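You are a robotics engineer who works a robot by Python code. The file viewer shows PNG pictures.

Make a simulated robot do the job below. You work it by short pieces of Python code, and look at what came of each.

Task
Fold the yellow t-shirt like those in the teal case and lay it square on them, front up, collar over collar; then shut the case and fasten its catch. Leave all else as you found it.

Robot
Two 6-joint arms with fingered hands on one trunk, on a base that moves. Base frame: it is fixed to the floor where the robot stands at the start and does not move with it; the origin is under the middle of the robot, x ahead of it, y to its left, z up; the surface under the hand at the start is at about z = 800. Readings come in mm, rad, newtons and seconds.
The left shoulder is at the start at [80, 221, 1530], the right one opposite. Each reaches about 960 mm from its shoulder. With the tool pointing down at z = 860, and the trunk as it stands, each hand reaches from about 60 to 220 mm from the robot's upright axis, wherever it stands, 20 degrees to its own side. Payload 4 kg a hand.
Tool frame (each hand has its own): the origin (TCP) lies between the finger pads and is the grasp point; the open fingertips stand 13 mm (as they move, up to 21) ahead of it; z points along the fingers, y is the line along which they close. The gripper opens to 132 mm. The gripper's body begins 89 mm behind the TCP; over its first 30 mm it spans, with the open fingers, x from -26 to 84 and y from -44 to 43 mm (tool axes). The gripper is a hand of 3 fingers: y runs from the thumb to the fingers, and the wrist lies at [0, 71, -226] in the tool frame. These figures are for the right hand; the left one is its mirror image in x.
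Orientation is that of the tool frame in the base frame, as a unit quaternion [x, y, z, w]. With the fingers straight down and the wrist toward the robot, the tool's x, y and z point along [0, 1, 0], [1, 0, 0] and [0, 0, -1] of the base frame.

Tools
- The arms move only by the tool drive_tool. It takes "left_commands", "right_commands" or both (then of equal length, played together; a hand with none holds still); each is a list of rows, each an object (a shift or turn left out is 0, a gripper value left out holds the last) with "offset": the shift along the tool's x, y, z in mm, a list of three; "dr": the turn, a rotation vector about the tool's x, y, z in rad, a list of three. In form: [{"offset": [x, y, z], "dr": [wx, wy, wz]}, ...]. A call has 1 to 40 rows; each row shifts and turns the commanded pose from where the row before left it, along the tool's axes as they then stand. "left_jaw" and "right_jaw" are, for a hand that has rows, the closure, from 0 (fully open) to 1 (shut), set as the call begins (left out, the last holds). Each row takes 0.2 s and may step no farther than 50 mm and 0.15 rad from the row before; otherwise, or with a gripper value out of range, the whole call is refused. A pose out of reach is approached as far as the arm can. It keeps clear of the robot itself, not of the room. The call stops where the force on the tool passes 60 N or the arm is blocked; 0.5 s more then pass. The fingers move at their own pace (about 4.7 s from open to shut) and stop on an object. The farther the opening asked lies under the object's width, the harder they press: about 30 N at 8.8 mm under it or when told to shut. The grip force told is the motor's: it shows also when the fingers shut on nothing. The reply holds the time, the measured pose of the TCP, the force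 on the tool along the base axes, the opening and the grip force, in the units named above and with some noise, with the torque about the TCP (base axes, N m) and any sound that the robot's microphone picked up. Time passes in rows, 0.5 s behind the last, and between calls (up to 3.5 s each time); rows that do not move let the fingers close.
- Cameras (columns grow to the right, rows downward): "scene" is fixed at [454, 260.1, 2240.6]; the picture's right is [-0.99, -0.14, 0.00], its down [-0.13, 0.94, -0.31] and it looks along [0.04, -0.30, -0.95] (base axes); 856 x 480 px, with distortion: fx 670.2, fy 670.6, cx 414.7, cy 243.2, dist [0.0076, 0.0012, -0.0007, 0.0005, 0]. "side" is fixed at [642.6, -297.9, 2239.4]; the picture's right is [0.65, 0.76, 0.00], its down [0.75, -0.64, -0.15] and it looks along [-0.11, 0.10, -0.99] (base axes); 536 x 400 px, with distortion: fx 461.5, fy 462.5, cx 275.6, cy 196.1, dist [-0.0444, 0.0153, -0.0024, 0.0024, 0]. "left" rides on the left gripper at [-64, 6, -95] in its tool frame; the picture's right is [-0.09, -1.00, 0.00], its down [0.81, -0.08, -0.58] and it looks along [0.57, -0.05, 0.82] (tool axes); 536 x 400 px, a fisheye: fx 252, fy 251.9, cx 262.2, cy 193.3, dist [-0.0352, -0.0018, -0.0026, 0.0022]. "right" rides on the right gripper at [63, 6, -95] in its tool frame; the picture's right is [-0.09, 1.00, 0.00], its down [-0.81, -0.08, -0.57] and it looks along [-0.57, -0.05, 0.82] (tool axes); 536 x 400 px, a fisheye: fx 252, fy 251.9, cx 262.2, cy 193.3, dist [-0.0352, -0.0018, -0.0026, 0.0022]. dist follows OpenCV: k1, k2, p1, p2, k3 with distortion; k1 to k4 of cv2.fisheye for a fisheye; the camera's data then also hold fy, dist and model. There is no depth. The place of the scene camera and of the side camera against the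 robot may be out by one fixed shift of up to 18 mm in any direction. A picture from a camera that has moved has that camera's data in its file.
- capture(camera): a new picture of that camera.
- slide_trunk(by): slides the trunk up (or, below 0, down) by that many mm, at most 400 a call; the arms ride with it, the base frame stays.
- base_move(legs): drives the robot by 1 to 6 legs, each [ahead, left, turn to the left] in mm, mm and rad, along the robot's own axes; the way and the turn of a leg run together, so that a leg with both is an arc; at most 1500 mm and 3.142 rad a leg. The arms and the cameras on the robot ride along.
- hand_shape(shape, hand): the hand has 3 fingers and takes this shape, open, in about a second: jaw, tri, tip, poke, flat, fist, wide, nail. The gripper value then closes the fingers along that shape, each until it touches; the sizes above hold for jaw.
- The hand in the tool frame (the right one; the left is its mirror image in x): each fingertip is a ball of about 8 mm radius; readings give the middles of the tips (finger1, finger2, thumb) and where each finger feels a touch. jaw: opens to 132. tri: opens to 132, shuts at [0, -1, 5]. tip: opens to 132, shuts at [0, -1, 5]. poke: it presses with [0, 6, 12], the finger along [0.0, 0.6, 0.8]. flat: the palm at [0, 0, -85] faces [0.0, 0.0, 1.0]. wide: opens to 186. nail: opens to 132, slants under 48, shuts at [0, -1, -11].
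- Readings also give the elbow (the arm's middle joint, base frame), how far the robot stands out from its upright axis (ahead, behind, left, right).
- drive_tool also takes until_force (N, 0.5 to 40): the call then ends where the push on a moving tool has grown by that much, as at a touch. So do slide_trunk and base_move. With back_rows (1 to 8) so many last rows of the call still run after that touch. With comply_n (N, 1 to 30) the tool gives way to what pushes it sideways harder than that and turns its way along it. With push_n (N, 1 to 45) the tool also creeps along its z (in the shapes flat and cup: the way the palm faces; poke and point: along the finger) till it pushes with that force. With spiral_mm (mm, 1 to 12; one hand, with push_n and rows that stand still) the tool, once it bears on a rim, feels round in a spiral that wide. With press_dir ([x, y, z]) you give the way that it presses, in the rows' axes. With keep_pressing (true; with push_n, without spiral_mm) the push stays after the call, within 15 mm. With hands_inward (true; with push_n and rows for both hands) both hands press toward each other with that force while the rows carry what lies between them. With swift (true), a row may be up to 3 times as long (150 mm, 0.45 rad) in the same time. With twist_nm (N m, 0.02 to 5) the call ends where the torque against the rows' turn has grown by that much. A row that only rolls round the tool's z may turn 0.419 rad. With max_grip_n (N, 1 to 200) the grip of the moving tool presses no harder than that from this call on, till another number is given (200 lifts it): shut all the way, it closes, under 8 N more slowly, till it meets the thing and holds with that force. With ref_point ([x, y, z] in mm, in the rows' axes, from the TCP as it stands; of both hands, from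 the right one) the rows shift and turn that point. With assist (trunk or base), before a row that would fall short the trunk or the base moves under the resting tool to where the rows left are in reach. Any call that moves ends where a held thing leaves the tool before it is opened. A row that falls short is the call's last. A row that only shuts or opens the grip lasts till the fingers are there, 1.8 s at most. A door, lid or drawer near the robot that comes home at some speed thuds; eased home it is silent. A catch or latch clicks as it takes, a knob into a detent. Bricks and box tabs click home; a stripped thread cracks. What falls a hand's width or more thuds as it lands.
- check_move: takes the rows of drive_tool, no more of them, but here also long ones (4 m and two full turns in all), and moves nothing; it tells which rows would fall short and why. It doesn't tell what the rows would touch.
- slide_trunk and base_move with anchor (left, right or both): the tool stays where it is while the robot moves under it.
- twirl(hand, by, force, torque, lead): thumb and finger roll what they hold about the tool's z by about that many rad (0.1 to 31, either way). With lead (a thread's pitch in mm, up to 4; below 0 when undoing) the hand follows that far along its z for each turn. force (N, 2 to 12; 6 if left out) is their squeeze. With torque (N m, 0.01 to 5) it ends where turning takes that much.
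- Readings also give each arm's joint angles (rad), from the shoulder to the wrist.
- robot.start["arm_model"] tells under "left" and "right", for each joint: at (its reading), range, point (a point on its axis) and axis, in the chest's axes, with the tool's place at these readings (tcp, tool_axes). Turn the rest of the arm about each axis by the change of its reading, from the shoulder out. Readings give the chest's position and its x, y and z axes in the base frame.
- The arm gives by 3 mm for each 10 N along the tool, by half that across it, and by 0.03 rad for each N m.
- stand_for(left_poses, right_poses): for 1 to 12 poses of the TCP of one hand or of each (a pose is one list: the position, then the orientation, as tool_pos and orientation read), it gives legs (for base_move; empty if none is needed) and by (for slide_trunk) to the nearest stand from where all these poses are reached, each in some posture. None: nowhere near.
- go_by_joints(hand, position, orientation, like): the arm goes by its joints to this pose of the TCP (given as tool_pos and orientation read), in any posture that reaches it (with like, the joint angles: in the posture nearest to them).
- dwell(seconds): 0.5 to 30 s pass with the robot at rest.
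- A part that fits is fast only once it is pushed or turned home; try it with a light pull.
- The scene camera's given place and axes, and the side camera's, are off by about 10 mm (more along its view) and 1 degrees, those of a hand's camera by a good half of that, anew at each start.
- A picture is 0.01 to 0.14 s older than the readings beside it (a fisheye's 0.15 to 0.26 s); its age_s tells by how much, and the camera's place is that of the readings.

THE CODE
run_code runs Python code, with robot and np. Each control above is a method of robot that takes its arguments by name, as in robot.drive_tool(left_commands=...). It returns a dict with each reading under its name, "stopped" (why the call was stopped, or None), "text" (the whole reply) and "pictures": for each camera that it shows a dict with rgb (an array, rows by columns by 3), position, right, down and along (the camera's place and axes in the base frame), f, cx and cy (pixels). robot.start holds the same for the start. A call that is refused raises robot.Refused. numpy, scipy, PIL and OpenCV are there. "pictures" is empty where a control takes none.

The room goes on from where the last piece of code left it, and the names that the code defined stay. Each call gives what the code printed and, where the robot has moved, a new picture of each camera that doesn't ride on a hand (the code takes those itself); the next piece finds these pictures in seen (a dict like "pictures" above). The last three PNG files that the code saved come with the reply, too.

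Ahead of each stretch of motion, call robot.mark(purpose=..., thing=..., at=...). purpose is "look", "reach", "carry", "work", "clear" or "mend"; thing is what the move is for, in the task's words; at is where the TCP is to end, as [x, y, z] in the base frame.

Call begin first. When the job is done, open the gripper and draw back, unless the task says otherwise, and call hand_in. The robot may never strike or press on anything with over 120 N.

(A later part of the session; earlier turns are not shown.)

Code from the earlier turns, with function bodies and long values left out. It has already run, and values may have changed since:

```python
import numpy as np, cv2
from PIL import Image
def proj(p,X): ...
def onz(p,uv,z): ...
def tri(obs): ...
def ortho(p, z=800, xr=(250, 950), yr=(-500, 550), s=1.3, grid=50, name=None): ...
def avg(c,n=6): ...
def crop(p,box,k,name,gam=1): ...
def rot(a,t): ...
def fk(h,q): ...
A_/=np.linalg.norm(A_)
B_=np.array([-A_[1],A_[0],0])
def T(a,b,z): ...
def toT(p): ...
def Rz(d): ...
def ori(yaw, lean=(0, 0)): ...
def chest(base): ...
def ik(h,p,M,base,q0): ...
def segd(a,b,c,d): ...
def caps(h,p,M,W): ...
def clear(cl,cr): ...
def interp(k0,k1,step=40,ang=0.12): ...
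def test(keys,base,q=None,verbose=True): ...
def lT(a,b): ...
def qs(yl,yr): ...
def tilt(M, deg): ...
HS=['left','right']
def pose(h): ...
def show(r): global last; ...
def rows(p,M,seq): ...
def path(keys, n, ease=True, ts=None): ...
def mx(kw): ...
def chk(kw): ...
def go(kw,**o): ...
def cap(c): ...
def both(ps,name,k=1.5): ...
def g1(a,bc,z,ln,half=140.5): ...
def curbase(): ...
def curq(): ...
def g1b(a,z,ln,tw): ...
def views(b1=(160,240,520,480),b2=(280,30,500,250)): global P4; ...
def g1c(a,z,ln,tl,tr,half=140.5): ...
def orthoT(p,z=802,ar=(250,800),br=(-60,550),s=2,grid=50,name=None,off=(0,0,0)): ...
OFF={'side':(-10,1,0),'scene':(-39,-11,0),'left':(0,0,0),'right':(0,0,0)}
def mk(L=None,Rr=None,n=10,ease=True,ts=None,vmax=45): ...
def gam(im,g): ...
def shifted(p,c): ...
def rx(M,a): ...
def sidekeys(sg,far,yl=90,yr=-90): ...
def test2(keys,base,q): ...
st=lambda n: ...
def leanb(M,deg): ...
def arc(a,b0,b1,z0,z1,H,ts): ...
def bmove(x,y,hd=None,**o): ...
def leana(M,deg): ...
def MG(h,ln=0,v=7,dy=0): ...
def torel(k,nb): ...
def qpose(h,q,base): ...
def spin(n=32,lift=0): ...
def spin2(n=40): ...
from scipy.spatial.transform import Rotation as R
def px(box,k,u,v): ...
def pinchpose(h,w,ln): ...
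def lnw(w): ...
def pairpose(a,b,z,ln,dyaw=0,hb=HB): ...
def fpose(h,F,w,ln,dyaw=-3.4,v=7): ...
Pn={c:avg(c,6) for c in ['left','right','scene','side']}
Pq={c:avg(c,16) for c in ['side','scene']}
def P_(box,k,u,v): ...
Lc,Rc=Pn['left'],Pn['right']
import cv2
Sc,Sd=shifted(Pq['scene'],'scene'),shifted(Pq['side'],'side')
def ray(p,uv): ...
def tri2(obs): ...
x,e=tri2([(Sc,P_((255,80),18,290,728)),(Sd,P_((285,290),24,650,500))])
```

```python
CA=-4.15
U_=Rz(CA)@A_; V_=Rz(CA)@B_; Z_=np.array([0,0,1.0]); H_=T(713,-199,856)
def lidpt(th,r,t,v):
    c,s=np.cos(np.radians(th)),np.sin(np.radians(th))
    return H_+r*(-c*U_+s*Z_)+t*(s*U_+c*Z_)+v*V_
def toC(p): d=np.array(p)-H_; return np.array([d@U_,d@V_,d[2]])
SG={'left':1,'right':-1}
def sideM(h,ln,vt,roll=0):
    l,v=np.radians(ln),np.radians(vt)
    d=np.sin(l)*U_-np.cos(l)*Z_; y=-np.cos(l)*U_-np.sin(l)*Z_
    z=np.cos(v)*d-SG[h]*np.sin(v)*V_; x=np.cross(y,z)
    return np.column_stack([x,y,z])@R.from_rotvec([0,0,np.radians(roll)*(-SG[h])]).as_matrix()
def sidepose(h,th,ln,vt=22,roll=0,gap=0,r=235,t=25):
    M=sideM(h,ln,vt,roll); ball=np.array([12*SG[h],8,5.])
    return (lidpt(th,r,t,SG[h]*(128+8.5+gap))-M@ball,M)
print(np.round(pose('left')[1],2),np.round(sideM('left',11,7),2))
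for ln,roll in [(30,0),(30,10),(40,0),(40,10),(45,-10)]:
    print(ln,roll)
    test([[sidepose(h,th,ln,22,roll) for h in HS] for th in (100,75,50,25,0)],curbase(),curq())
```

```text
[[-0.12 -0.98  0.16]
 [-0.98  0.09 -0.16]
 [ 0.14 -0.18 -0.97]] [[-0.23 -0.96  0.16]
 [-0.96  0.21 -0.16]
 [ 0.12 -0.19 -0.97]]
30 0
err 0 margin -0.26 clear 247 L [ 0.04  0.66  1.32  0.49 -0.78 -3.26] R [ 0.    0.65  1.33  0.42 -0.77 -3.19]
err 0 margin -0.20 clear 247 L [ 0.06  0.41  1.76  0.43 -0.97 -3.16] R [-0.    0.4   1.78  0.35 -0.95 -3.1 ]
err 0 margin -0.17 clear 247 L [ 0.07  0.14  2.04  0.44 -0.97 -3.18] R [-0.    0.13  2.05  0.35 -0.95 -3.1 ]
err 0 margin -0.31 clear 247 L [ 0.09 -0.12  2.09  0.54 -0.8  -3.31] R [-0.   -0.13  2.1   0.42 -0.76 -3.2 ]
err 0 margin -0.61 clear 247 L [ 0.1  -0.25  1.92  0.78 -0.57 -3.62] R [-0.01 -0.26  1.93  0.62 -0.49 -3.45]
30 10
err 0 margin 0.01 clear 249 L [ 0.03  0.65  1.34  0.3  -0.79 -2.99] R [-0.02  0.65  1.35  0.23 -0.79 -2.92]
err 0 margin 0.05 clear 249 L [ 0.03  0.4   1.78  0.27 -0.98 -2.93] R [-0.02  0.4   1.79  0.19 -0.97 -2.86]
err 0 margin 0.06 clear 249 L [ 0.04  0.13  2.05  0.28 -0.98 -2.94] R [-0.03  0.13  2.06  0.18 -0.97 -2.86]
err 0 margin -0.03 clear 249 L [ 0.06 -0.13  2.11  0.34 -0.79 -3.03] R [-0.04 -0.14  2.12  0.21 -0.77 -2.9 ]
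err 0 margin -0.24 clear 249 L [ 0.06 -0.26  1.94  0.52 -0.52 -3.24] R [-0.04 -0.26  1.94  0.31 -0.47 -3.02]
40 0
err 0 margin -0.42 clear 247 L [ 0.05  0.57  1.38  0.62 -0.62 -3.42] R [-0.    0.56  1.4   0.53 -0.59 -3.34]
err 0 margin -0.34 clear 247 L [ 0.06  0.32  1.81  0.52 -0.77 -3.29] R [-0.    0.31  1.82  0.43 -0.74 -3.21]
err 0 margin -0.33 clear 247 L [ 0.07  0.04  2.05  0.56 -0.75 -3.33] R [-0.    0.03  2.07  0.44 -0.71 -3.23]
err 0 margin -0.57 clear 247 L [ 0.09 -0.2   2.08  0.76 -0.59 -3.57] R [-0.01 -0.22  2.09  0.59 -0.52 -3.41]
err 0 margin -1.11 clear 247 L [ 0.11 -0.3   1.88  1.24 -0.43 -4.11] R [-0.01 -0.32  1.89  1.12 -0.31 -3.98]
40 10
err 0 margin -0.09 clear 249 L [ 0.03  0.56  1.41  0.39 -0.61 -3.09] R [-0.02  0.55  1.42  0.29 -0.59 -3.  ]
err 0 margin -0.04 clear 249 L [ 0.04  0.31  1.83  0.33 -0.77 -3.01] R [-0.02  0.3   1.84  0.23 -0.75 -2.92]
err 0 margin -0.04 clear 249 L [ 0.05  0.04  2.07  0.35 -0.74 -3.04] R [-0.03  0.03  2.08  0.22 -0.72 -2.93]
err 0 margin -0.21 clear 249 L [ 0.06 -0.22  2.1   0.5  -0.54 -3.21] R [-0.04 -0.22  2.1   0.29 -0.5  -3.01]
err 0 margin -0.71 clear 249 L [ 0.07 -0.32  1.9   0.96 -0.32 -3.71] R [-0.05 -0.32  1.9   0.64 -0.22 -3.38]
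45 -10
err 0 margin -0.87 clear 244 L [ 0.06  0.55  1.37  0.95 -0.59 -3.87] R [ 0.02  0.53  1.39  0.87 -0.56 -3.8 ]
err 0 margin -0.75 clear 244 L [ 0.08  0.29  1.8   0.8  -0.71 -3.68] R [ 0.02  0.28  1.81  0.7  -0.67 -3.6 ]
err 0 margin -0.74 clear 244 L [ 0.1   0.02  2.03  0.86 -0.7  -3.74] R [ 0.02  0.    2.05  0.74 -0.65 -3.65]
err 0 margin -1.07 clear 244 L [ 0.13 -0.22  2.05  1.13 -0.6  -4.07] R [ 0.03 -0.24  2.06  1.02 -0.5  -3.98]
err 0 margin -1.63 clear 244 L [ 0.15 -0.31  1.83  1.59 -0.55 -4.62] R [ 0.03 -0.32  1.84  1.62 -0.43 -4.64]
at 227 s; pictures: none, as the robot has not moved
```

```python
def handclear(h,p,M):
    s=SG[h]; pts={'ball':([12*s,8,5],8),'thumb':([0,-9,4],8),'fmid':([12*s,28,-14],11),'fknuck':([14*s,50,-45],14),'fbase':([14*s,40,-95],14),'tmid':([0,-28,-14],11),'tknuck':([0,-50,-45],14),'body':([26*s,43,-100],0),'body2':([26*s,-44,-100],0)}
    return {k:round(float(s*toC(p+M@np.array(c))[1]-r-128),0) for k,(c,r) in pts.items()}
for vt,roll,l0,l1 in [(22,14,30,5),(22,12,25,0),(25,15,25,0),(20,10,22,0)]:
    print(vt,roll,l0,l1,handclear('left',*sidepose('left',100,l0,vt,roll)))
    test([[sidepose(h,th,l1+(l0-l1)*th/100,vt,roll) for h in HS] for th in (100,75,50,25,0)],curbase(),curq())
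```

```text
22 14 30 5 {'ball': 0.0, 'thumb': 15.0, 'fmid': 0.0, 'fknuck': 2.0, 'fbase': 23.0, 'tmid': 23.0, 'tknuck': 37.0, 'body': 27.0, 'body2': 47.0}
err 0 margin 0.12 clear 250 L [ 0.02  0.65  1.34  0.23 -0.81 -2.88] R [-0.02  0.64  1.36  0.16 -0.8  -2.81]
err 0 margin 0.16 clear 250 L [ 0.02  0.47  1.74  0.19 -1.12 -2.81] R [-0.03  0.46  1.75  0.12 -1.11 -2.75]
err 0 margin 0.21 clear 250 L [ 0.03  0.26  1.98  0.18 -1.27 -2.79] R [-0.04  0.26  1.99  0.11 -1.26 -2.72]
err 0 margin 0.20 clear 250 L [ 0.03  0.06  2.04  0.18 -1.24 -2.8 ] R [-0.04  0.06  2.05  0.11 -1.23 -2.72]
err 0 margin 0.17 clear 250 L [ 0.04 -0.03  1.89  0.19 -1.1  -2.83] R [-0.04 -0.04  1.89  0.12 -1.09 -2.73]
22 12 25 0 {'ball': 0.0, 'thumb': 15.0, 'fmid': 1.0, 'fknuck': 3.0, 'fbase': 24.0, 'tmid': 22.0, 'tknuck': 35.0, 'body': 28.0, 'body2': 45.0}
err 0 margin 0.09 clear 249 L [ 0.02  0.7   1.29  0.25 -0.88 -2.91] R [-0.02  0.7   1.3   0.18 -0.88 -2.84]
err 0 margin 0.14 clear 249 L [ 0.03  0.52  1.69  0.21 -1.2  -2.83] R [-0.02  0.51  1.7   0.15 -1.19 -2.78]
err 0 margin 0.19 clear 249 L [ 0.03  0.32  1.94  0.2  -1.35 -2.81] R [-0.03  0.31  1.95  0.14 -1.35 -2.75]
err 0 margin 0.19 clear 249 L [ 0.04  0.12  2.    0.2  -1.33 -2.82] R [-0.03  0.11  2.01  0.14 -1.32 -2.74]
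err 0 margin 0.15 clear 249 L [ 0.04  0.02  1.85  0.21 -1.19 -2.85] R [-0.04  0.01  1.85  0.15 -1.18 -2.76]
25 15 25 0 {'ball': 0.0, 'thumb': 15.0, 'fmid': 1.0, 'fknuck': 4.0, 'fbase': 28.0, 'tmid': 24.0, 'tknuck': 40.0, 'body': 32.0, 'body2': 53.0}
err 0 margin 0.14 clear 250 L [ 0.04  0.71  1.28  0.27 -0.89 -2.86] R [-0.01  0.7   1.29  0.21 -0.88 -2.8 ]
err 0 margin 0.19 clear 250 L [ 0.04  0.52  1.68  0.23 -1.2  -2.78] R [-0.01  0.51  1.69  0.17 -1.2  -2.72]
err 0 margin 0.24 clear 250 L [ 0.05  0.31  1.93  0.22 -1.36 -2.75] R [-0.01  0.31  1.94  0.16 -1.35 -2.69]
err 0 margin 0.24 clear 250 L [ 0.06  0.12  1.99  0.23 -1.33 -2.77] R [-0.01  0.11  2.    0.17 -1.32 -2.69]
err 0 margin 0.20 clear 250 L [ 0.06  0.02  1.84  0.23 -1.19 -2.8 ] R [-0.01  0.01  1.85  0.17 -1.18 -2.72]
20 10 22 0 {'ball': 0.0, 'thumb': 15.0, 'fmid': 1.0, 'fknuck': 3.0, 'fbase': 22.0, 'tmid': 21.0, 'tknuck': 32.0, 'body': 26.0, 'body2': 40.0}
err 0 margin 0.08 clear 249 L [ 0.01  0.74  1.26  0.22 -0.93 -2.93] R [-0.03  0.73  1.27  0.16 -0.92 -2.86]
err 0 margin 0.11 clear 249 L [ 0.02  0.54  1.67  0.19 -1.24 -2.86] R [-0.03  0.54  1.68  0.13 -1.23 -2.81]
err 0 margin 0.16 clear 249 L [ 0.02  0.33  1.93  0.18 -1.38 -2.84] R [-0.04  0.33  1.94  0.12 -1.37 -2.78]
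err 0 margin 0.15 clear 249 L [ 0.02  0.13  2.    0.18 -1.34 -2.85] R [-0.05  0.12  2.01  0.12 -1.33 -2.78]
err 0 margin 0.12 clear 249 L [ 0.03  0.02  1.85  0.19 -1.19 -2.88] R [-0.05  0.01  1.86  0.13 -1.17 -2.79]
at 227 s; pictures: none, as the robot has not moved
```

```python
pL,ML=pose('left')
def ontool(p,uv,x0):
    d=ML.T@ray(p,uv); o=ML.T@(np.array(p['position'])-pL); return np.round(o+d*(x0-o[0])/d[0],1)
print('mid',ontool(Lc,(208/1.5,243/1.5),-21),'knuckle',ontool(Lc,(127/1.5,318/1.5),-23),'tmid',ontool(Lc,(535/1.5,325/1.5),0),'tknuckle',ontool(Lc,(635/1.5,385/1.5),-12))
x,e=tri2([(Sc,(458,58)),(Sd,(141,275))]); print('wood lid corner?',np.round(toT(x)),e)
x,e=tri2([(Sc,(543,131)),(Sd,(140,201))]); print('wood box front corner',np.round(toT(x)),e)
x,e=tri2([(Sc,(468,111)),(Sd,(171,248))]); print('wood box back corner',np.round(toT(x)),e)
VR=-62
def cage(th,ln,w,rf=None,tf=None,rt=None,v=VR,h='right',roll=0):
    M=sideM(h,ln,0,roll)
    if rt is not None: return (lidpt(th,rt,58,v)-M@np.array([0,-(w/2+8),4.]),M)
    return (lidpt(th,rf,tf,v)-M@np.array([0,w/2+8,5.7]),M)
park=(T(450,40,960),MG('left',0,v=12,dy=22))
for roll in (0,5):
  for l0,l1 in ((15,36),(22,42)):
    print(roll,l0,l1)
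    ks=[cage(100,l0+12,56,rt=315,roll=roll),cage(100,l0,56,rt=275,roll=roll),cage(75,l0,56,rt=275,roll=roll),cage(55,l0+5,56,rf=279,tf=-10,roll=roll),cage(30,l1-5,88,rf=281,tf=-10,roll=roll),cage(4,l1,88,rf=281,tf=-10,roll=roll),cage(0,l1,88,rf=330,tf=0,roll=roll)]
    test([[park,k] for k in ks],curbase(),curq())
```

```text
mid [-21.   46.2 -21.2] knuckle [-23.   49.8 -52.9] tmid [  0.  -41.2 -16.8] tknuckle [-12.  -52.7 -51.2]
wood lid corner? [ 504. -525.  980.] [10.5, 10.5]
wood box front corner [ 292. -449.  886.] [0.8, 0.8]
wood box back corner [ 465. -437.  912.] [1.1, 1.1]
0 15 36
err 0 margin 0.17 clear 253 L [ 0.09 -0.02  2.17 -0.06 -1.51 -2.73] R [-0.28  0.82  1.26 -0.33 -0.95 -2.83]
err 0 margin 0.15 clear 259 L [ 0.09 -0.02  2.17 -0.06 -1.51 -2.73] R [-0.27  0.91  1.09 -0.26 -1.07 -2.86]
err 0 margin 0.11 clear 236 L [ 0.09 -0.02  2.17 -0.06 -1.51 -2.73] R [-0.33  0.64  1.67 -0.28 -1.39 -2.89]
err 0 margin 0.13 clear 196 L [ 0.09 -0.02  2.17 -0.06 -1.51 -2.73] R [-0.41  0.36  2.   -0.36 -1.36 -2.85]
err 0 margin 0.24 clear 176 L [ 0.09 -0.02  2.17 -0.06 -1.51 -2.73] R [-0.53 -0.02  2.13 -0.6  -1.02 -2.61]
err 0 margin 0.28 clear 182 L [ 0.09 -0.02  2.17 -0.06 -1.51 -2.73] R [-0.61 -0.21  1.92 -1.01 -0.72 -2.1 ]
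err 0 margin 0.28 clear 181 L [ 0.09 -0.02  2.17 -0.06 -1.51 -2.73] R [-0.72 -0.31  1.98 -1.12 -0.79 -1.96]
0 22 42
err 0 margin 0.21 clear 247 L [ 0.09 -0.02  2.17 -0.06 -1.51 -2.73] R [-0.29  0.75  1.33 -0.39 -0.83 -2.79]
err 0 margin 0.17 clear 253 L [ 0.09 -0.02  2.17 -0.06 -1.51 -2.73] R [-0.28  0.82  1.2  -0.3  -0.97 -2.83]
err 0 margin 0.13 clear 229 L [ 0.09 -0.02  2.17 -0.06 -1.51 -2.73] R [-0.34  0.56  1.75 -0.32 -1.27 -2.87]
err 0 margin 0.15 clear 188 L [ 0.09 -0.02  2.17 -0.06 -1.51 -2.73] R [-0.43  0.29  2.06 -0.42 -1.24 -2.82]
err 0 margin 0.28 clear 175 L [ 0.09 -0.02  2.17 -0.06 -1.51 -2.73] R [-0.56 -0.07  2.15 -0.72 -0.91 -2.51]
err 0 margin 0.28 clear 180 L [ 0.09 -0.02  2.17 -0.06 -1.51 -2.73] R [-0.65 -0.25  1.9  -1.24 -0.69 -1.88]
err 0 margin 0.28 clear 181 L [ 0.09 -0.02  2.17 -0.06 -1.51 -2.73] R [-0.76 -0.35  1.95 -1.33 -0.79 -1.77]
5 15 36
err 0 margin 0.28 clear 247 L [ 0.09 -0.02  2.17 -0.06 -1.51 -2.73] R [-0.3   0.83  1.24 -0.41 -0.97 -2.71]
err 0 margin 0.26 clear 254 L [ 0.09 -0.02  2.17 -0.06 -1.51 -2.73] R [-0.28  0.92  1.07 -0.33 -1.08 -2.74]
err 0 margin 0.20 clear 229 L [ 0.09 -0.02  2.17 -0.06 -1.51 -2.73] R [-0.35  0.65  1.66 -0.35 -1.4  -2.8 ]
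err 0 margin 0.21 clear 193 L [ 0.09 -0.02  2.17 -0.06 -1.51 -2.73] R [-0.41  0.36  1.99 -0.42 -1.38 -2.77]
err 0 margin 0.28 clear 174 L [ 0.09 -0.02  2.17 -0.06 -1.51 -2.73] R [-0.53 -0.01  2.13 -0.66 -1.05 -2.51]
err 0 margin 0.28 clear 180 L [ 0.09 -0.02  2.17 -0.06 -1.51 -2.73] R [-0.62 -0.21  1.92 -1.05 -0.78 -2.  ]
err 0 margin 0.28 clear 179 L [ 0.09 -0.02  2.17 -0.06 -1.51 -2.73] R [-0.72 -0.31  1.98 -1.15 -0.85 -1.88]
5 22 42
err 0 margin 0.28 clear 241 L [ 0.09 -0.02  2.17 -0.06 -1.51 -2.73] R [-0.3   0.75  1.31 -0.48 -0.85 -2.65]
err 0 margin 0.28 clear 247 L [ 0.09 -0.02  2.17 -0.06 -1.51 -2.73] R [-0.29  0.83  1.18 -0.38 -0.99 -2.71]
err 0 margin 0.23 clear 222 L [ 0.09 -0.02  2.17 -0.06 -1.51 -2.73] R [-0.36  0.57  1.73 -0.39 -1.28 -2.77]
err 0 margin 0.24 clear 185 L [ 0.09 -0.02  2.17 -0.06 -1.51 -2.73] R [-0.44  0.29  2.05 -0.49 -1.26 -2.73]
err 0 margin 0.28 clear 173 L [ 0.09 -0.02  2.17 -0.06 -1.51 -2.73] R [-0.56 -0.07  2.15 -0.78 -0.95 -2.41]
err 0 margin 0.28 clear 179 L [ 0.09 -0.02  2.17 -0.06 -1.51 -2.73] R [-0.65 -0.24  1.9  -1.26 -0.75 -1.8 ]
err 0 margin 0.28 clear 180 L [ 0.09 -0.02  2.17 -0.06 -1.51 -2.73] R [-0.77 -0.34  1.95 -1.35 -0.85 -1.69]
at 227 s; pictures: none, as the robot has not moved
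```

```python
def Cp(u,v,z): return H_+u*U_+v*V_+(z-856)*Z_
print(np.round(toC(pose('right')[0])),np.round(toC(pose('left')[0])))
kR=[(Cp(-70,-72,985),sideM('right',15,4,2)),(Cp(-48,-66,1070),sideM('right',22,0,2)),(Cp(-12,VR,1150),sideM('right',28,0,2)),(Cp(45,VR,1167),sideM('right',28,0,2)),(Cp(68,VR,1150),sideM('right',23,0,2))]
kL=[(T(615,-105,955),MG('left',9,v=8,dy=5)),(T(575,-55,975),MG('left',6,v=9,dy=9)),(T(530,0,980),MG('left',3,v=11,dy=14)),(T(495,28,975),MG('left',0,v=12,dy=19)),(T(480,35,970),MG('left',0,v=12,dy=20))]
test([[a,b] for a,b in zip(kL,kR)],curbase(),curq())
kw=mk(kL,kR,16); t=chk(kw)
if 'every row' in t:
    robot.mark(purpose='reach',thing='lid of the teal case',at=[float(x) for x in Cp(69,VR,1112)])
    go(kw,right_jaw=0.4)
    Pn={c:avg(c,5) for c in ['left','right','scene','side']}
    both(Pn,'a.png')
    orthoT(Pn['side'],858,(380,730),(-330,-50),3,50,name='b.png',off=OFF['side'])
    orthoT(Pn['scene'],858,(380,730),(-330,-50),3,50,name='c.png',off=OFF['scene'])
```

```text
[-76. -78.  73.] [-79.  68.  72.]
err 0 margin 0.23 clear 67 L [-0.21  0.32  1.67 -0.18 -1.15 -2.73] R [-0.3   0.4   1.61 -0.25 -1.07 -2.77]
err 0 margin 0.21 clear 84 L [-0.13  0.25  1.85 -0.12 -1.31 -2.75] R [-0.34  0.48  1.69 -0.36 -1.14 -2.79]
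err 0 margin 0.18 clear 141 L [-0.    0.16  2.   -0.05 -1.44 -2.77] R [-0.34  0.61  1.67 -0.37 -1.15 -2.82]
err 0 margin 0.18 clear 229 L [ 0.06  0.11  2.07 -0.05 -1.52 -2.75] R [-0.3   0.76  1.45 -0.35 -1.07 -2.82]
err 0 margin 0.19 clear 245 L [ 0.08  0.06  2.1  -0.05 -1.52 -2.75] R [-0.28  0.85  1.26 -0.32 -1.05 -2.81]
[(np.float64(23.3), np.float64(0.036)), (np.float64(33.0), np.float64(0.043))] every row is in reach
left fingertips at the last pose, as now bent (base frame): [[443.0, -30.0, 966.0], [448.0, -53.0, 970.0], [517.0, -27.0, 964.0]]
right fingertips at the last pose, as now bent (base frame): [[698.0, -376.0, 1131.0], [704.0, -352.0, 1130.0], [766.0, -381.0, 1161.0]]
t 231.5 stopped: None base [-71.6, -152.2, -0.208] chest z 1407.8
  left [480.8, -32.6, 970.2] T [480.6  35.5 970.2] F [0.3, 0.0, 0.4] open 56.7 grip 0.0 q [ 0.08  0.05  2.12 -0.04 -1.52 -2.76]
  right [731.6, -371.7, 1149.3] T [ 776.7 -264.8 1149.3] F [0.1, 0.8, 1.2] open 79.3 grip 0.0 q [-0.29  0.84  1.28 -0.33 -1.06 -2.81]
   ["left joints allow a turn about the tool's z of: [0.175, -1.047]", "right joints allow a turn about the tool's z of: [1.745, 0.0]"]
at 232 s; pictures: scene, side, a.png, b.png, c.png
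```

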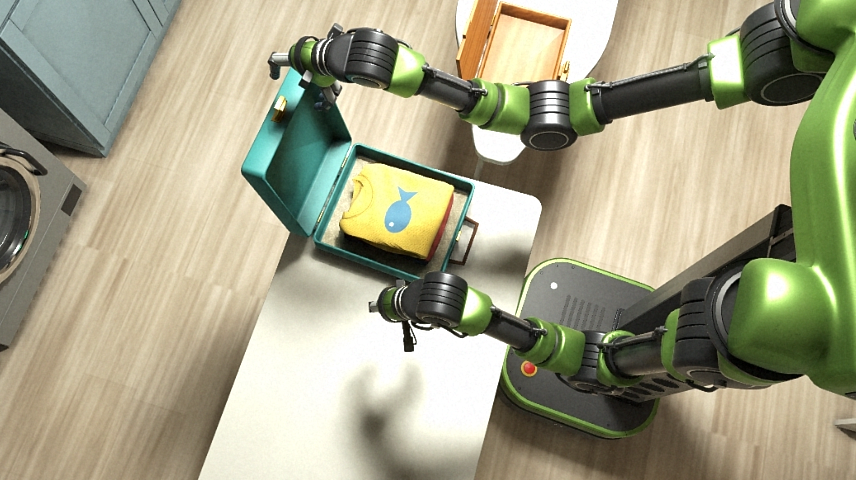

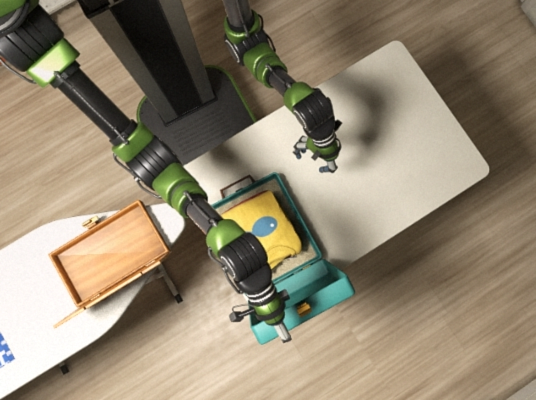

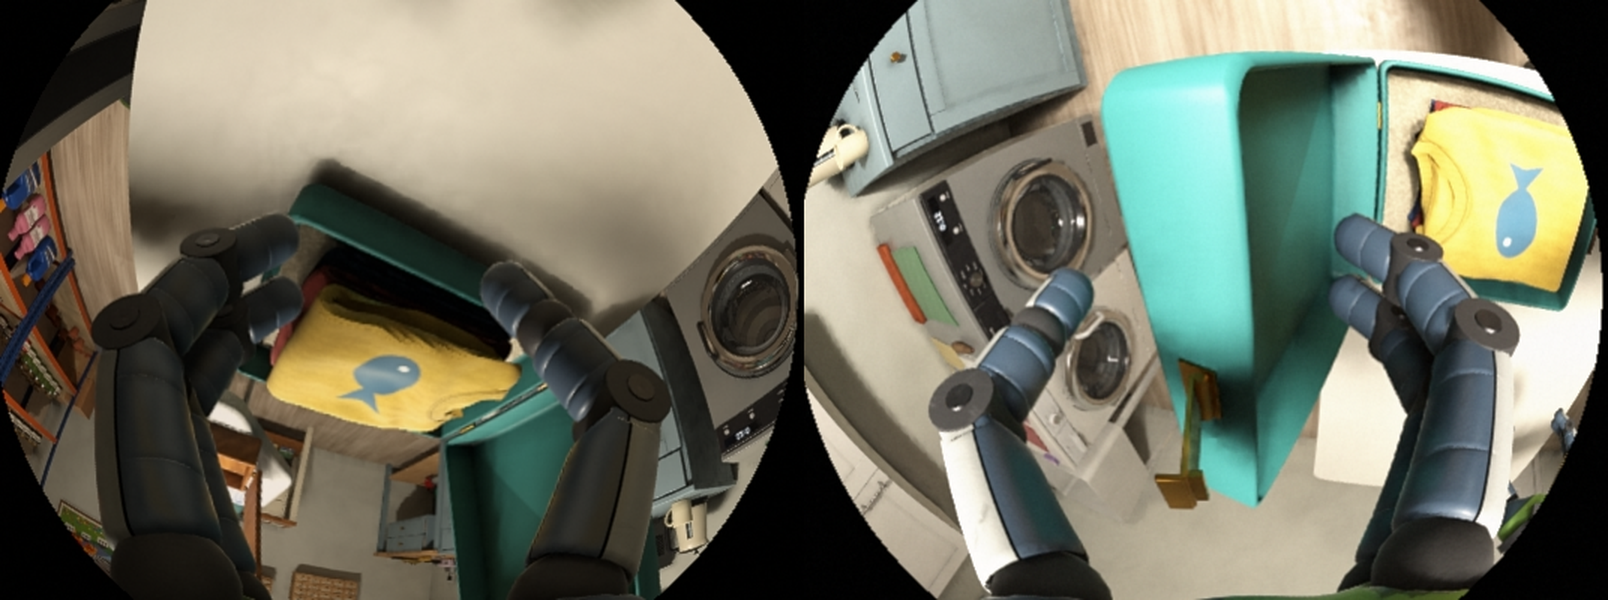

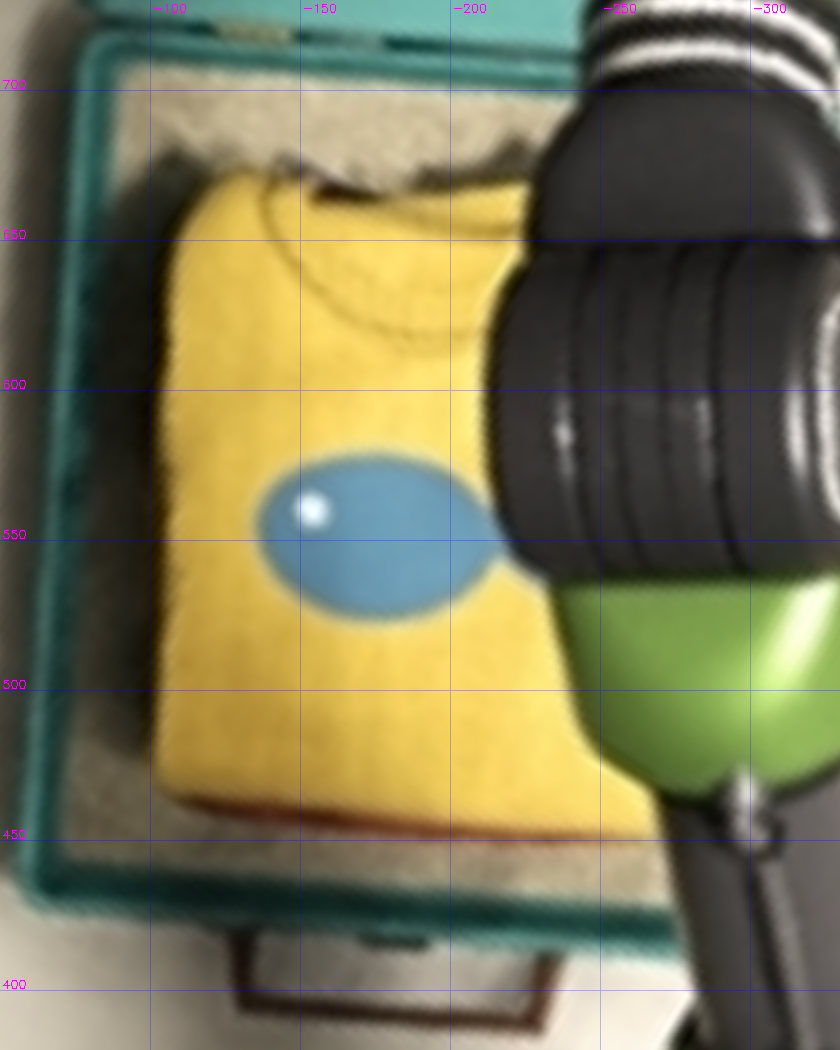

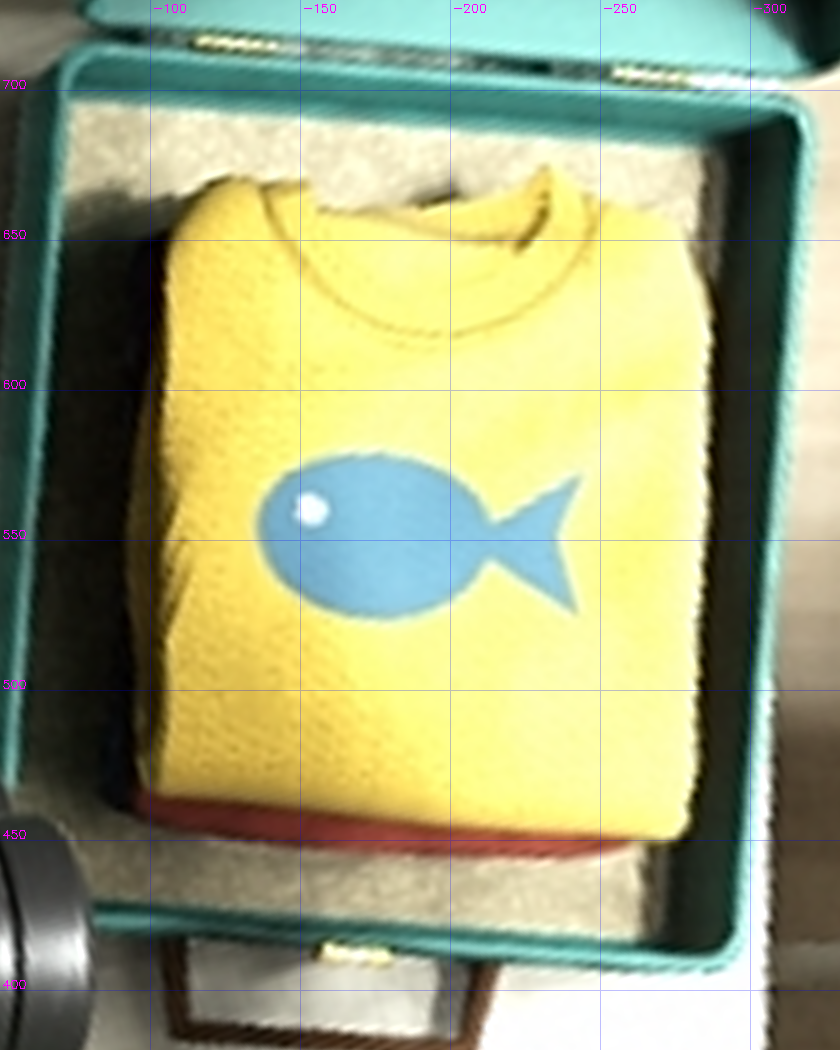

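```python
Pn={c:avg(c,10) for c in ['left','right']}
crop(Pn['left'],(160,110,380,300),6,'a.png',0.6)
crop(Pn['right'],(205,220,315,350),9,'b.png',0.8)
def overlay(p,segs,name,k=3,box=None,g=1):
    im=np.array(gam(p['rgb'],g)).astype(np.uint8); im=cv2.resize(im,None,fx=k,fy=k,interpolation=cv2.INTER_CUBIC)
    for P0_,P1_,col in segs:
        pts=[(np.array(proj(p,P0_+(P1_-P0_)*s)).ravel()+0.5)*k-0.5 for s in np.linspace(0,1,20)]
        cv2.polylines(im,[np.round(pts).astype(np.int32)],False,col,1,cv2.LINE_AA)
    if box: im=im[box[1]*k:box[3]*k,box[0]*k:box[2]*k]
    Image.fromarray(im).save(name)
def lidsegs(th,Ld=294.5,D=50,W=128):
    s=[]
    for t in (0,D):
        s+=[(lidpt(th,Ld,t,-W),lidpt(th,Ld,t,W),(255,0,0))]
        for v in (-W,W): s+=[(lidpt(th,0,t,v),lidpt(th,Ld,t,v),(255,0,0))]
    for v in (-W,W): s+=[(lidpt(th,Ld,0,v),lidpt(th,Ld,D,v),(255,0,0))]
    s+=[(lidpt(0,Ld,0,-W),lidpt(0,Ld,0,W),(255,0,255))]+[(lidpt(0,0,0,v),lidpt(0,Ld,0,v),(255,0,255)) for v in (-W,W)]+[(lidpt(0,0,0,-W),lidpt(0,0,0,W),(255,0,255))]
    return s
overlay(Pn['right'],lidsegs(100),'c.png',3,(150,0,536,400))
```

```text
at 232 s; pictures: a.png, b.png, c.png
```

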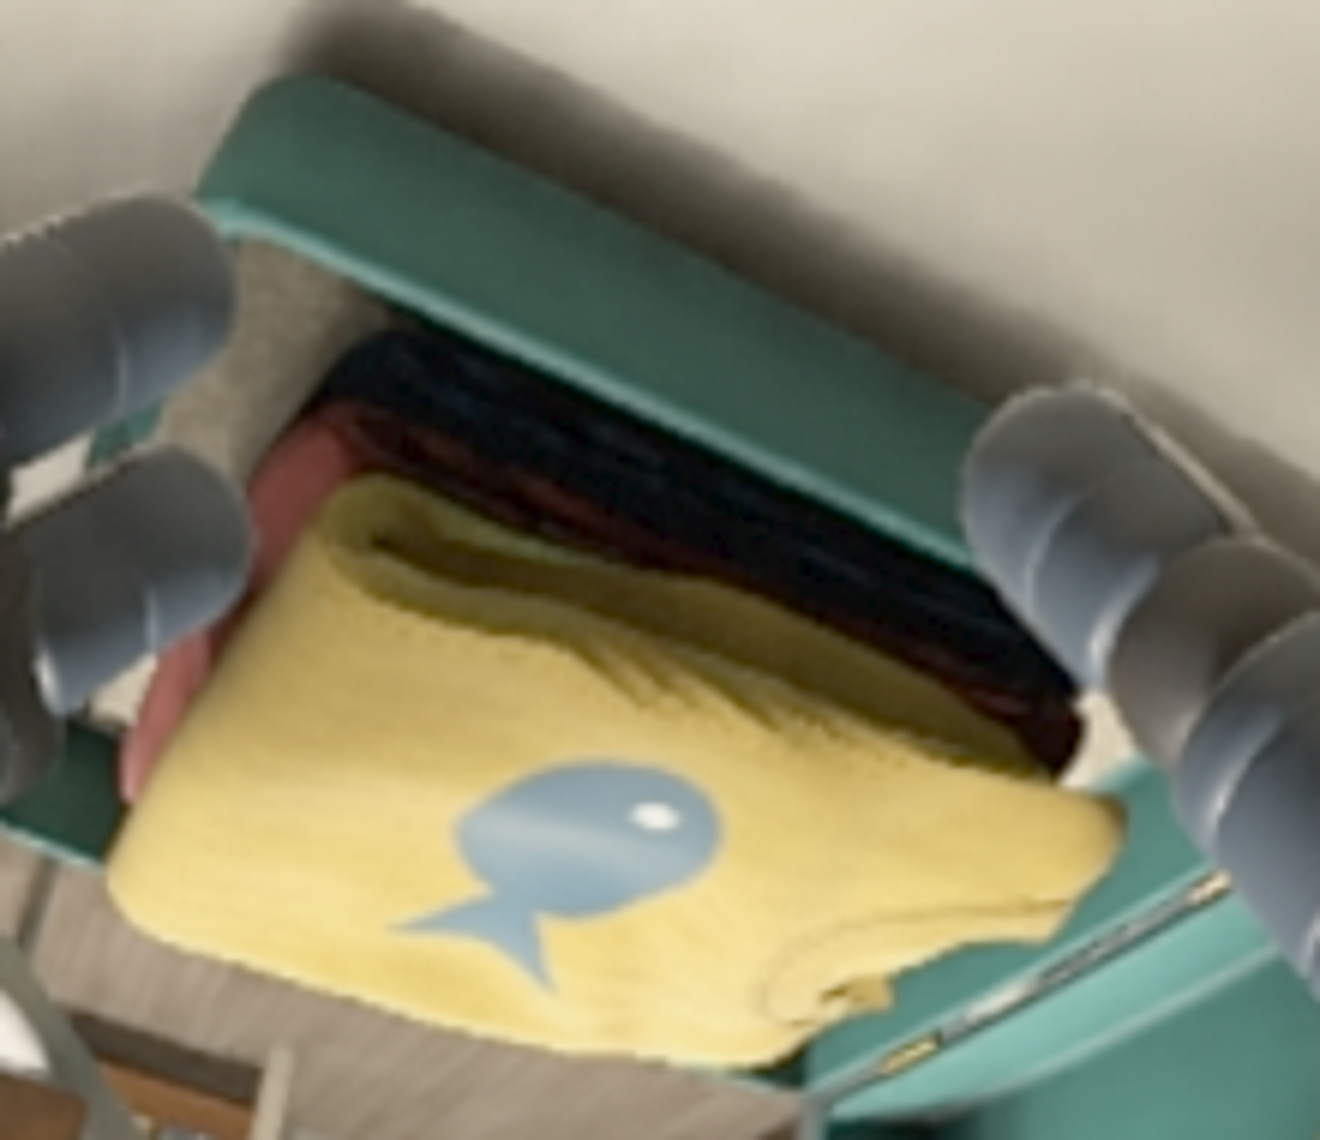

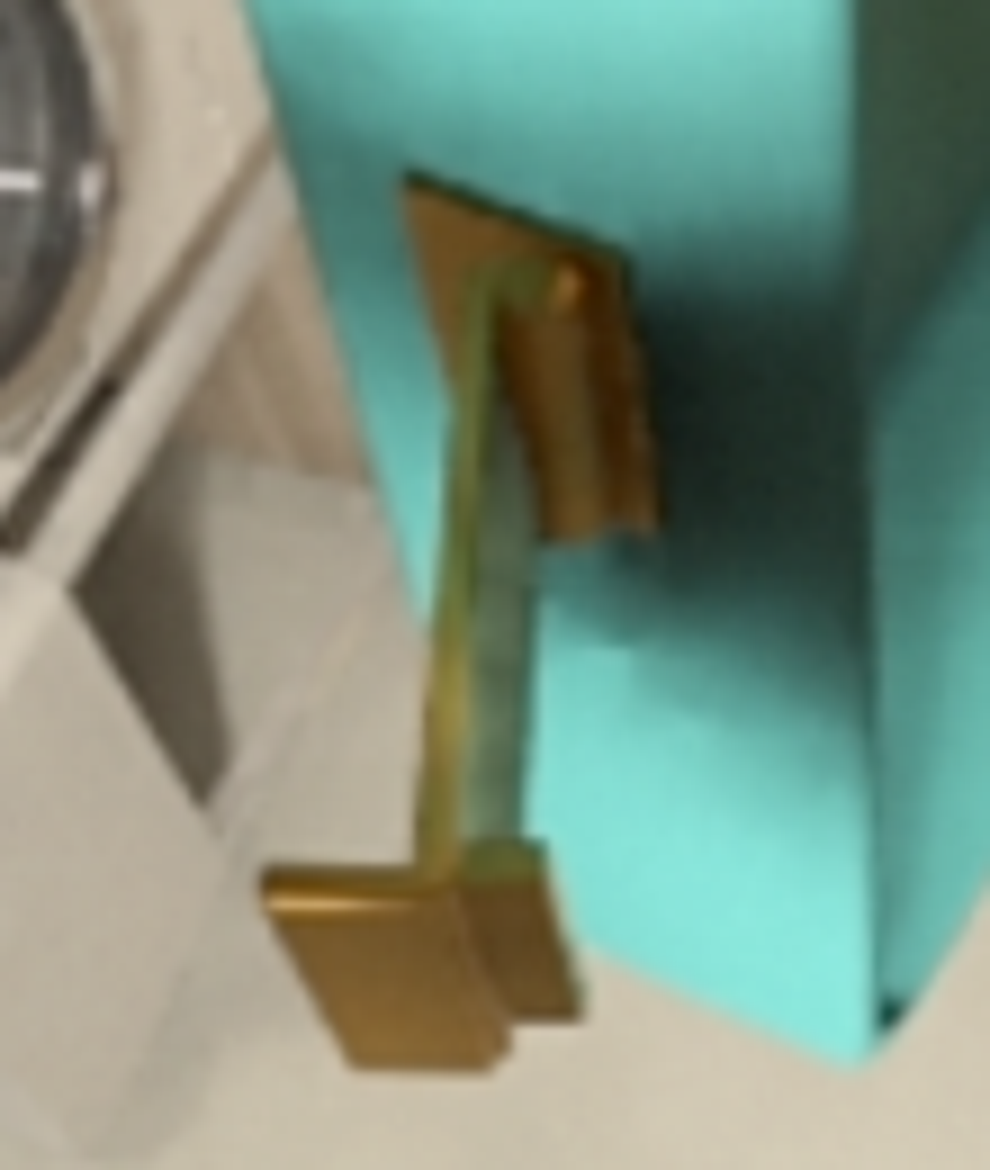

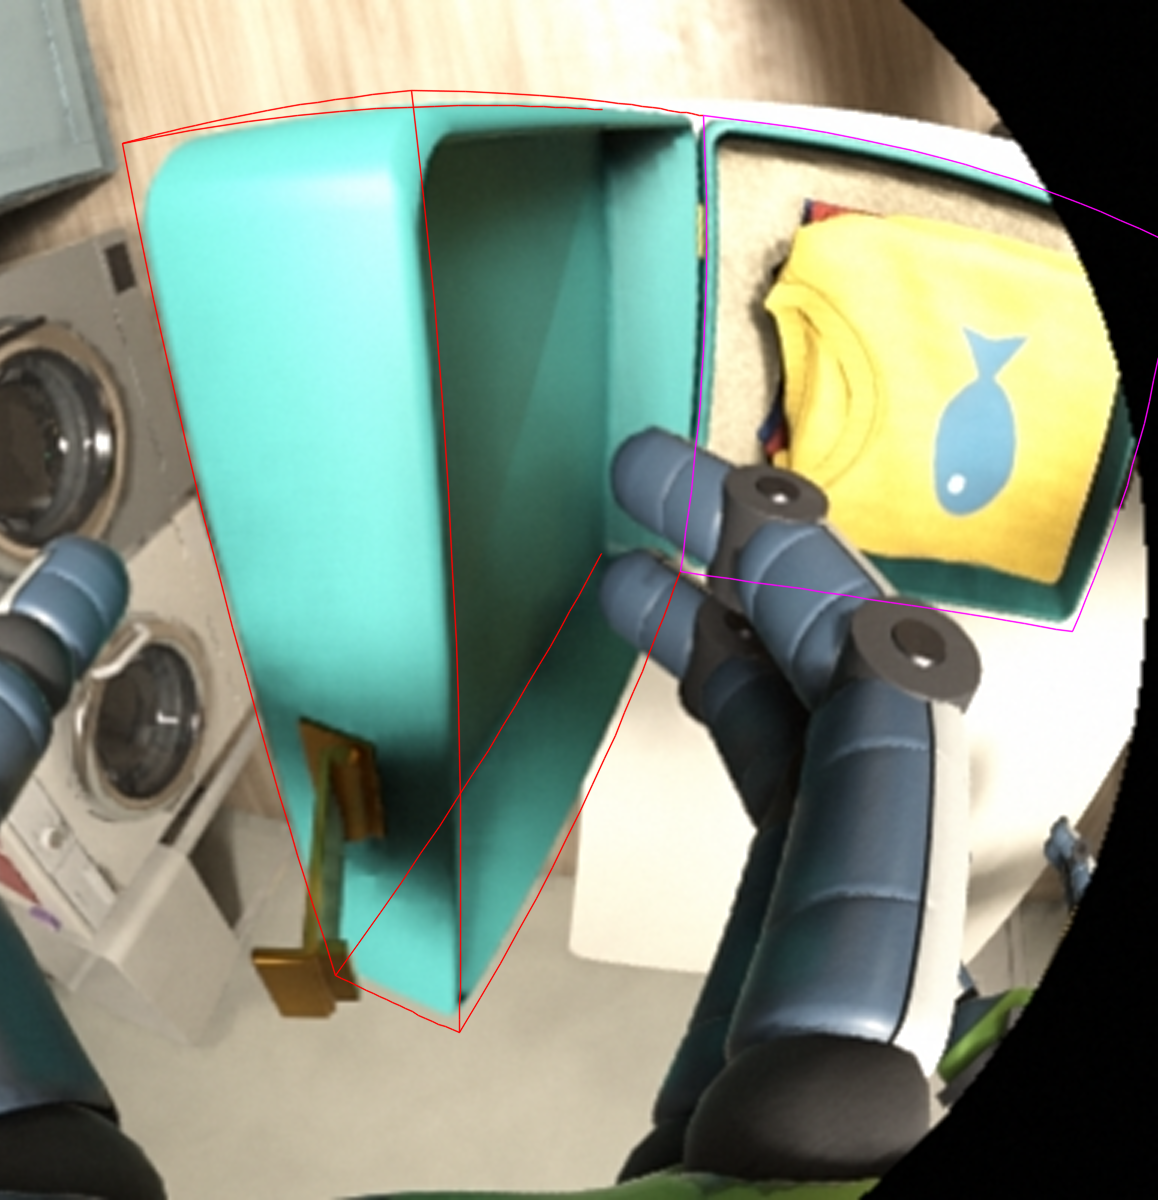

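```python
Ps=avg('scene',8); Sc2=shifted(Ps,'scene')
crop(Pn['right'],(390,50,536,220),7,'b.png',1.3)
for nm,ul,ur in [('eye',P_((160,110),6,655,815),P_((150,0),3,957,484)),('tail near',P_((160,110),6,388,930),P_((150,0),3,1026,338)),('tail far',P_((160,110),6,553,993),P_((150,0),3,964,329))]:
    x,e=tri2([(Pn['left'],ul),(Pn['right'],ur)]); print(nm,np.round(toT(x),1),e)
def onb(p,uv,b):
    o=np.array(p['position']);d=ray(p,uv); return toT(o+d*(b-o@B_)/(d@B_))
for nm,uv in [('fold top',(350,580)),('fold extreme',(322,520)),('fold bottom',(385,480)),('top mid',(600,640)),('top',(800,725)),('shoulder',(1110,800)),('red fold top',(345,450)),('red fold ext',(330,405)),('red sh',(1078,740))]:
    print(nm,np.round(onb(Pn['left'],P_((160,110),6,*uv),-102)))
for nm,uv in [('far fold corner',(112,885)),('far edge',(300,1000)),('far edge2',(600,1055)),('red far',(125,790))]:
    print(nm,np.round(onb(Pn['left'],P_((160,110),6,*uv),-268)))
```

```text
eye [ 564.1 -150.7  873.2] [1.1, 1.1]
tail near [ 531.2 -236.8  875.1] [1.1, 1.1]
tail far [ 576.  -236.4  880.5] [1.3, 1.3]
fold top [ 481. -102.  878.]
fold extreme [ 473. -102.  867.]
fold bottom [ 482. -102.  852.]
top mid [ 530. -102.  871.]
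top [ 574. -102.  875.]
shoulder [ 655. -102.  866.]
red fold top [ 473. -102.  848.]
red fold ext [ 467. -102.  838.]
red sh [ 648. -102.  852.]
far fold corner [ 459. -268.  874.]
far edge [ 517. -268.  889.]
far edge2 [ 605. -268.  880.]
red far [ 454. -268.  844.]
at 232 s; pictures: b.png
```

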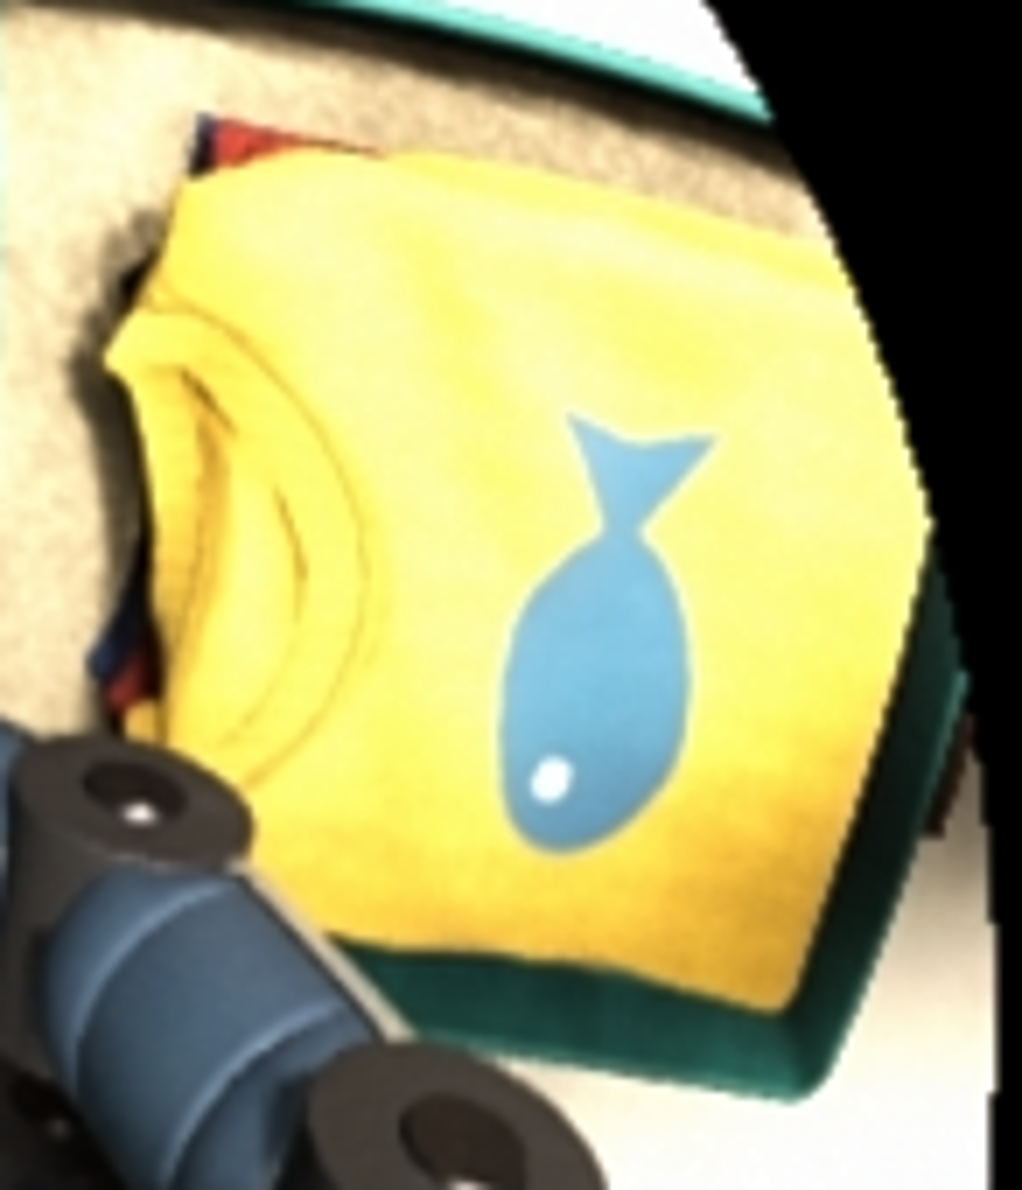

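```python
def cg(th,ln,w,r,t,dig='t',v=VR,roll=2):
    M=sideM('right',ln,0,roll); o=np.array([0,-(w/2+8),4.]) if dig=='t' else np.array([0,w/2+8,5.7])
    return (lidpt(th,r,t,v)-M@o,M)
print('thumb now',np.round(toC(pose('right')[0]+pose('right')[1]@np.array([0,-47.6,4]))), np.round(toC(lidpt(100,292,68,0))))
kR=[cg(100,19,66,292,69),cg(100,16,66,277,64),cg(95,15,66,275,58),cg(88,15,66,275,58)]
kw=mk(None,kR,10); t=chk(kw)
if 'every row' in t:
    robot.mark(purpose='work',thing='lid of the teal case',at=[float(x) for x in cg(6,46,92,283,-16,'f')[0]])
    go(kw,right_jaw=0.5)
    Pn={c:avg(c,3) for c in ['left','right']}
    overlay(Pn['right'],lidsegs(88),'c.png',2)
```

```text
thumb now [114. -63. 308.] [118.   0. 276.]
[(np.float64(18.5), np.float64(0.04))] every row is in reach
right fingertips at the last pose, as now bent (base frame): [[627.0, -359.0, 1110.0], [633.0, -336.0, 1109.0], [718.0, -370.0, 1135.0]]
t 234.1 stopped: None base [-71.6, -152.2, -0.208] chest z 1407.8
  left [481.1, -33.3, 970.3] T [481.   34.9 970.3] F [0.3, 0.2, -0.1] open 56.7 grip 0.1 q [ 0.08  0.06  2.12 -0.04 -1.52 -2.75]
  right [672.8, -357.9, 1126.5] T [ 716.5 -259.5 1126.5] F [0.1, 0.3, 0.3] open 65.4 grip 0.1 q [-0.31  0.75  1.44 -0.29 -1.27 -2.84]
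   ["right joints allow a turn about the tool's z of: [1.745, 0.0]"]
at 234 s; pictures: scene, side, c.png
```

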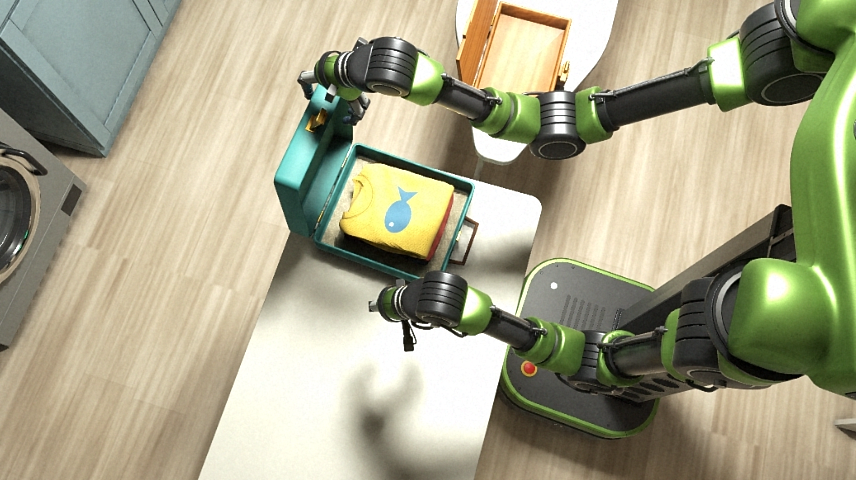

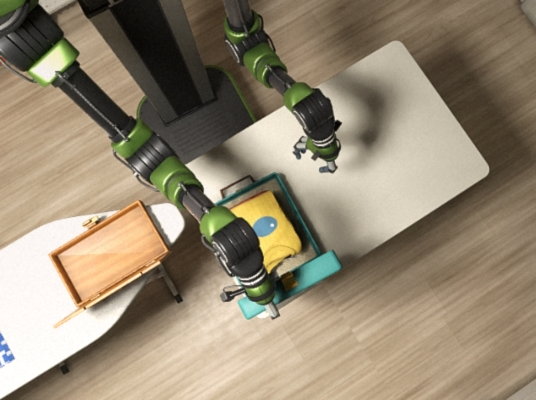

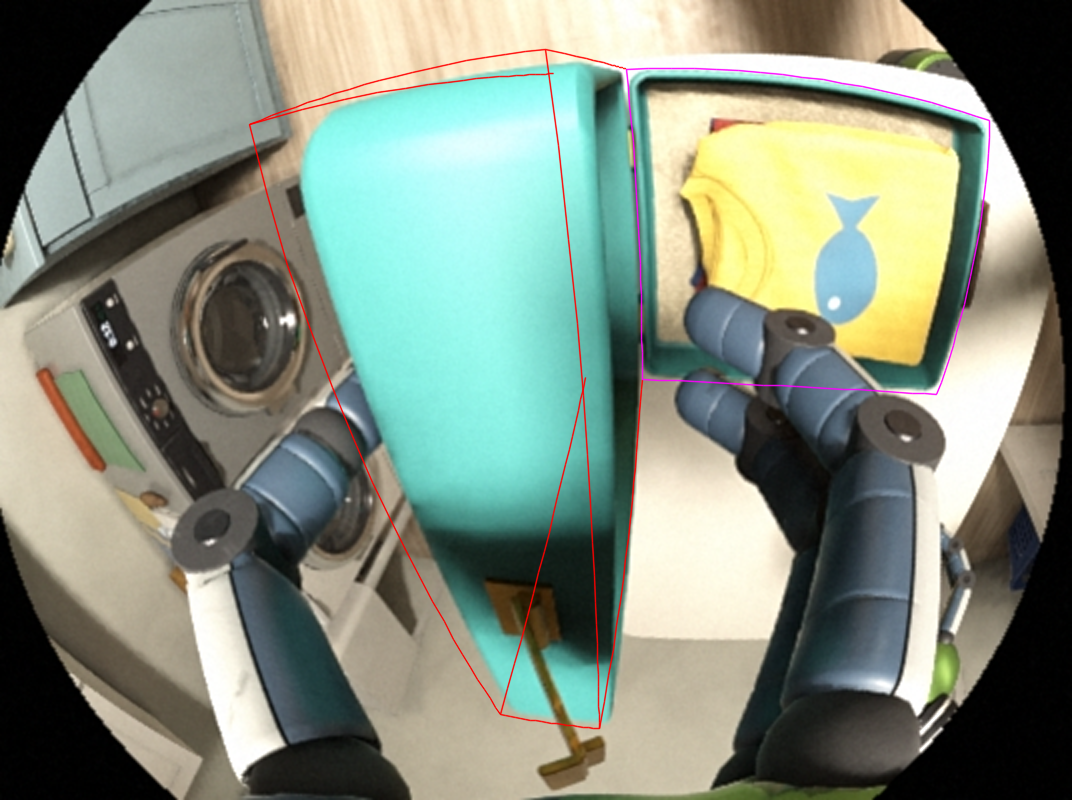

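```python
kR=[cg(78,15,66,275,58),cg(70,17,66,278,-22,'f'),cg(62,21,66,280,-21,'f'),cg(54,25,66,280,-19,'f'),cg(45,30,66,280,-18,'f')]
kw=mk(None,kR,14); t=chk(kw)
if 'every row' in t:
    go(kw)
    Pn={c:avg(c,3) for c in ['left','right']}
    overlay(Pn['right'],lidsegs(45),'c.png',2)
    overlay(Pn['left'],lidsegs(45),'b.png',2,None,0.7)
```

```text
[(np.float64(19.8), np.float64(0.036))] every row is in reach
right fingertips at the last pose, as now bent (base frame): [[455.0, -326.0, 1043.0], [461.0, -303.0, 1043.0], [527.0, -332.0, 1085.0]]
t 237.5 stopped: None base [-71.6, -152.2, -0.208] chest z 1407.8
  left [481.0, -33.4, 970.4] T [480.9  34.8 970.4] F [0.5, -0.1, 0.3] open 56.7 grip 0.1 q [ 0.08  0.06  2.11 -0.04 -1.52 -2.75]
  right [489.2, -322.3, 1067.1] T [ 529.8 -250.1 1067.1] F [0.0, 1.2, 0.1] open 66.2 grip 0.0 q [-0.49  0.11  2.15 -0.54 -1.15 -2.69]
   ['right_touch: [-, [-11.7, 35.7, -0.3], -]', "right joints allow a turn about the tool's z of: [1.396, -0.175]"]
at 237 s; pictures: scene, side, c.png, b.png
```

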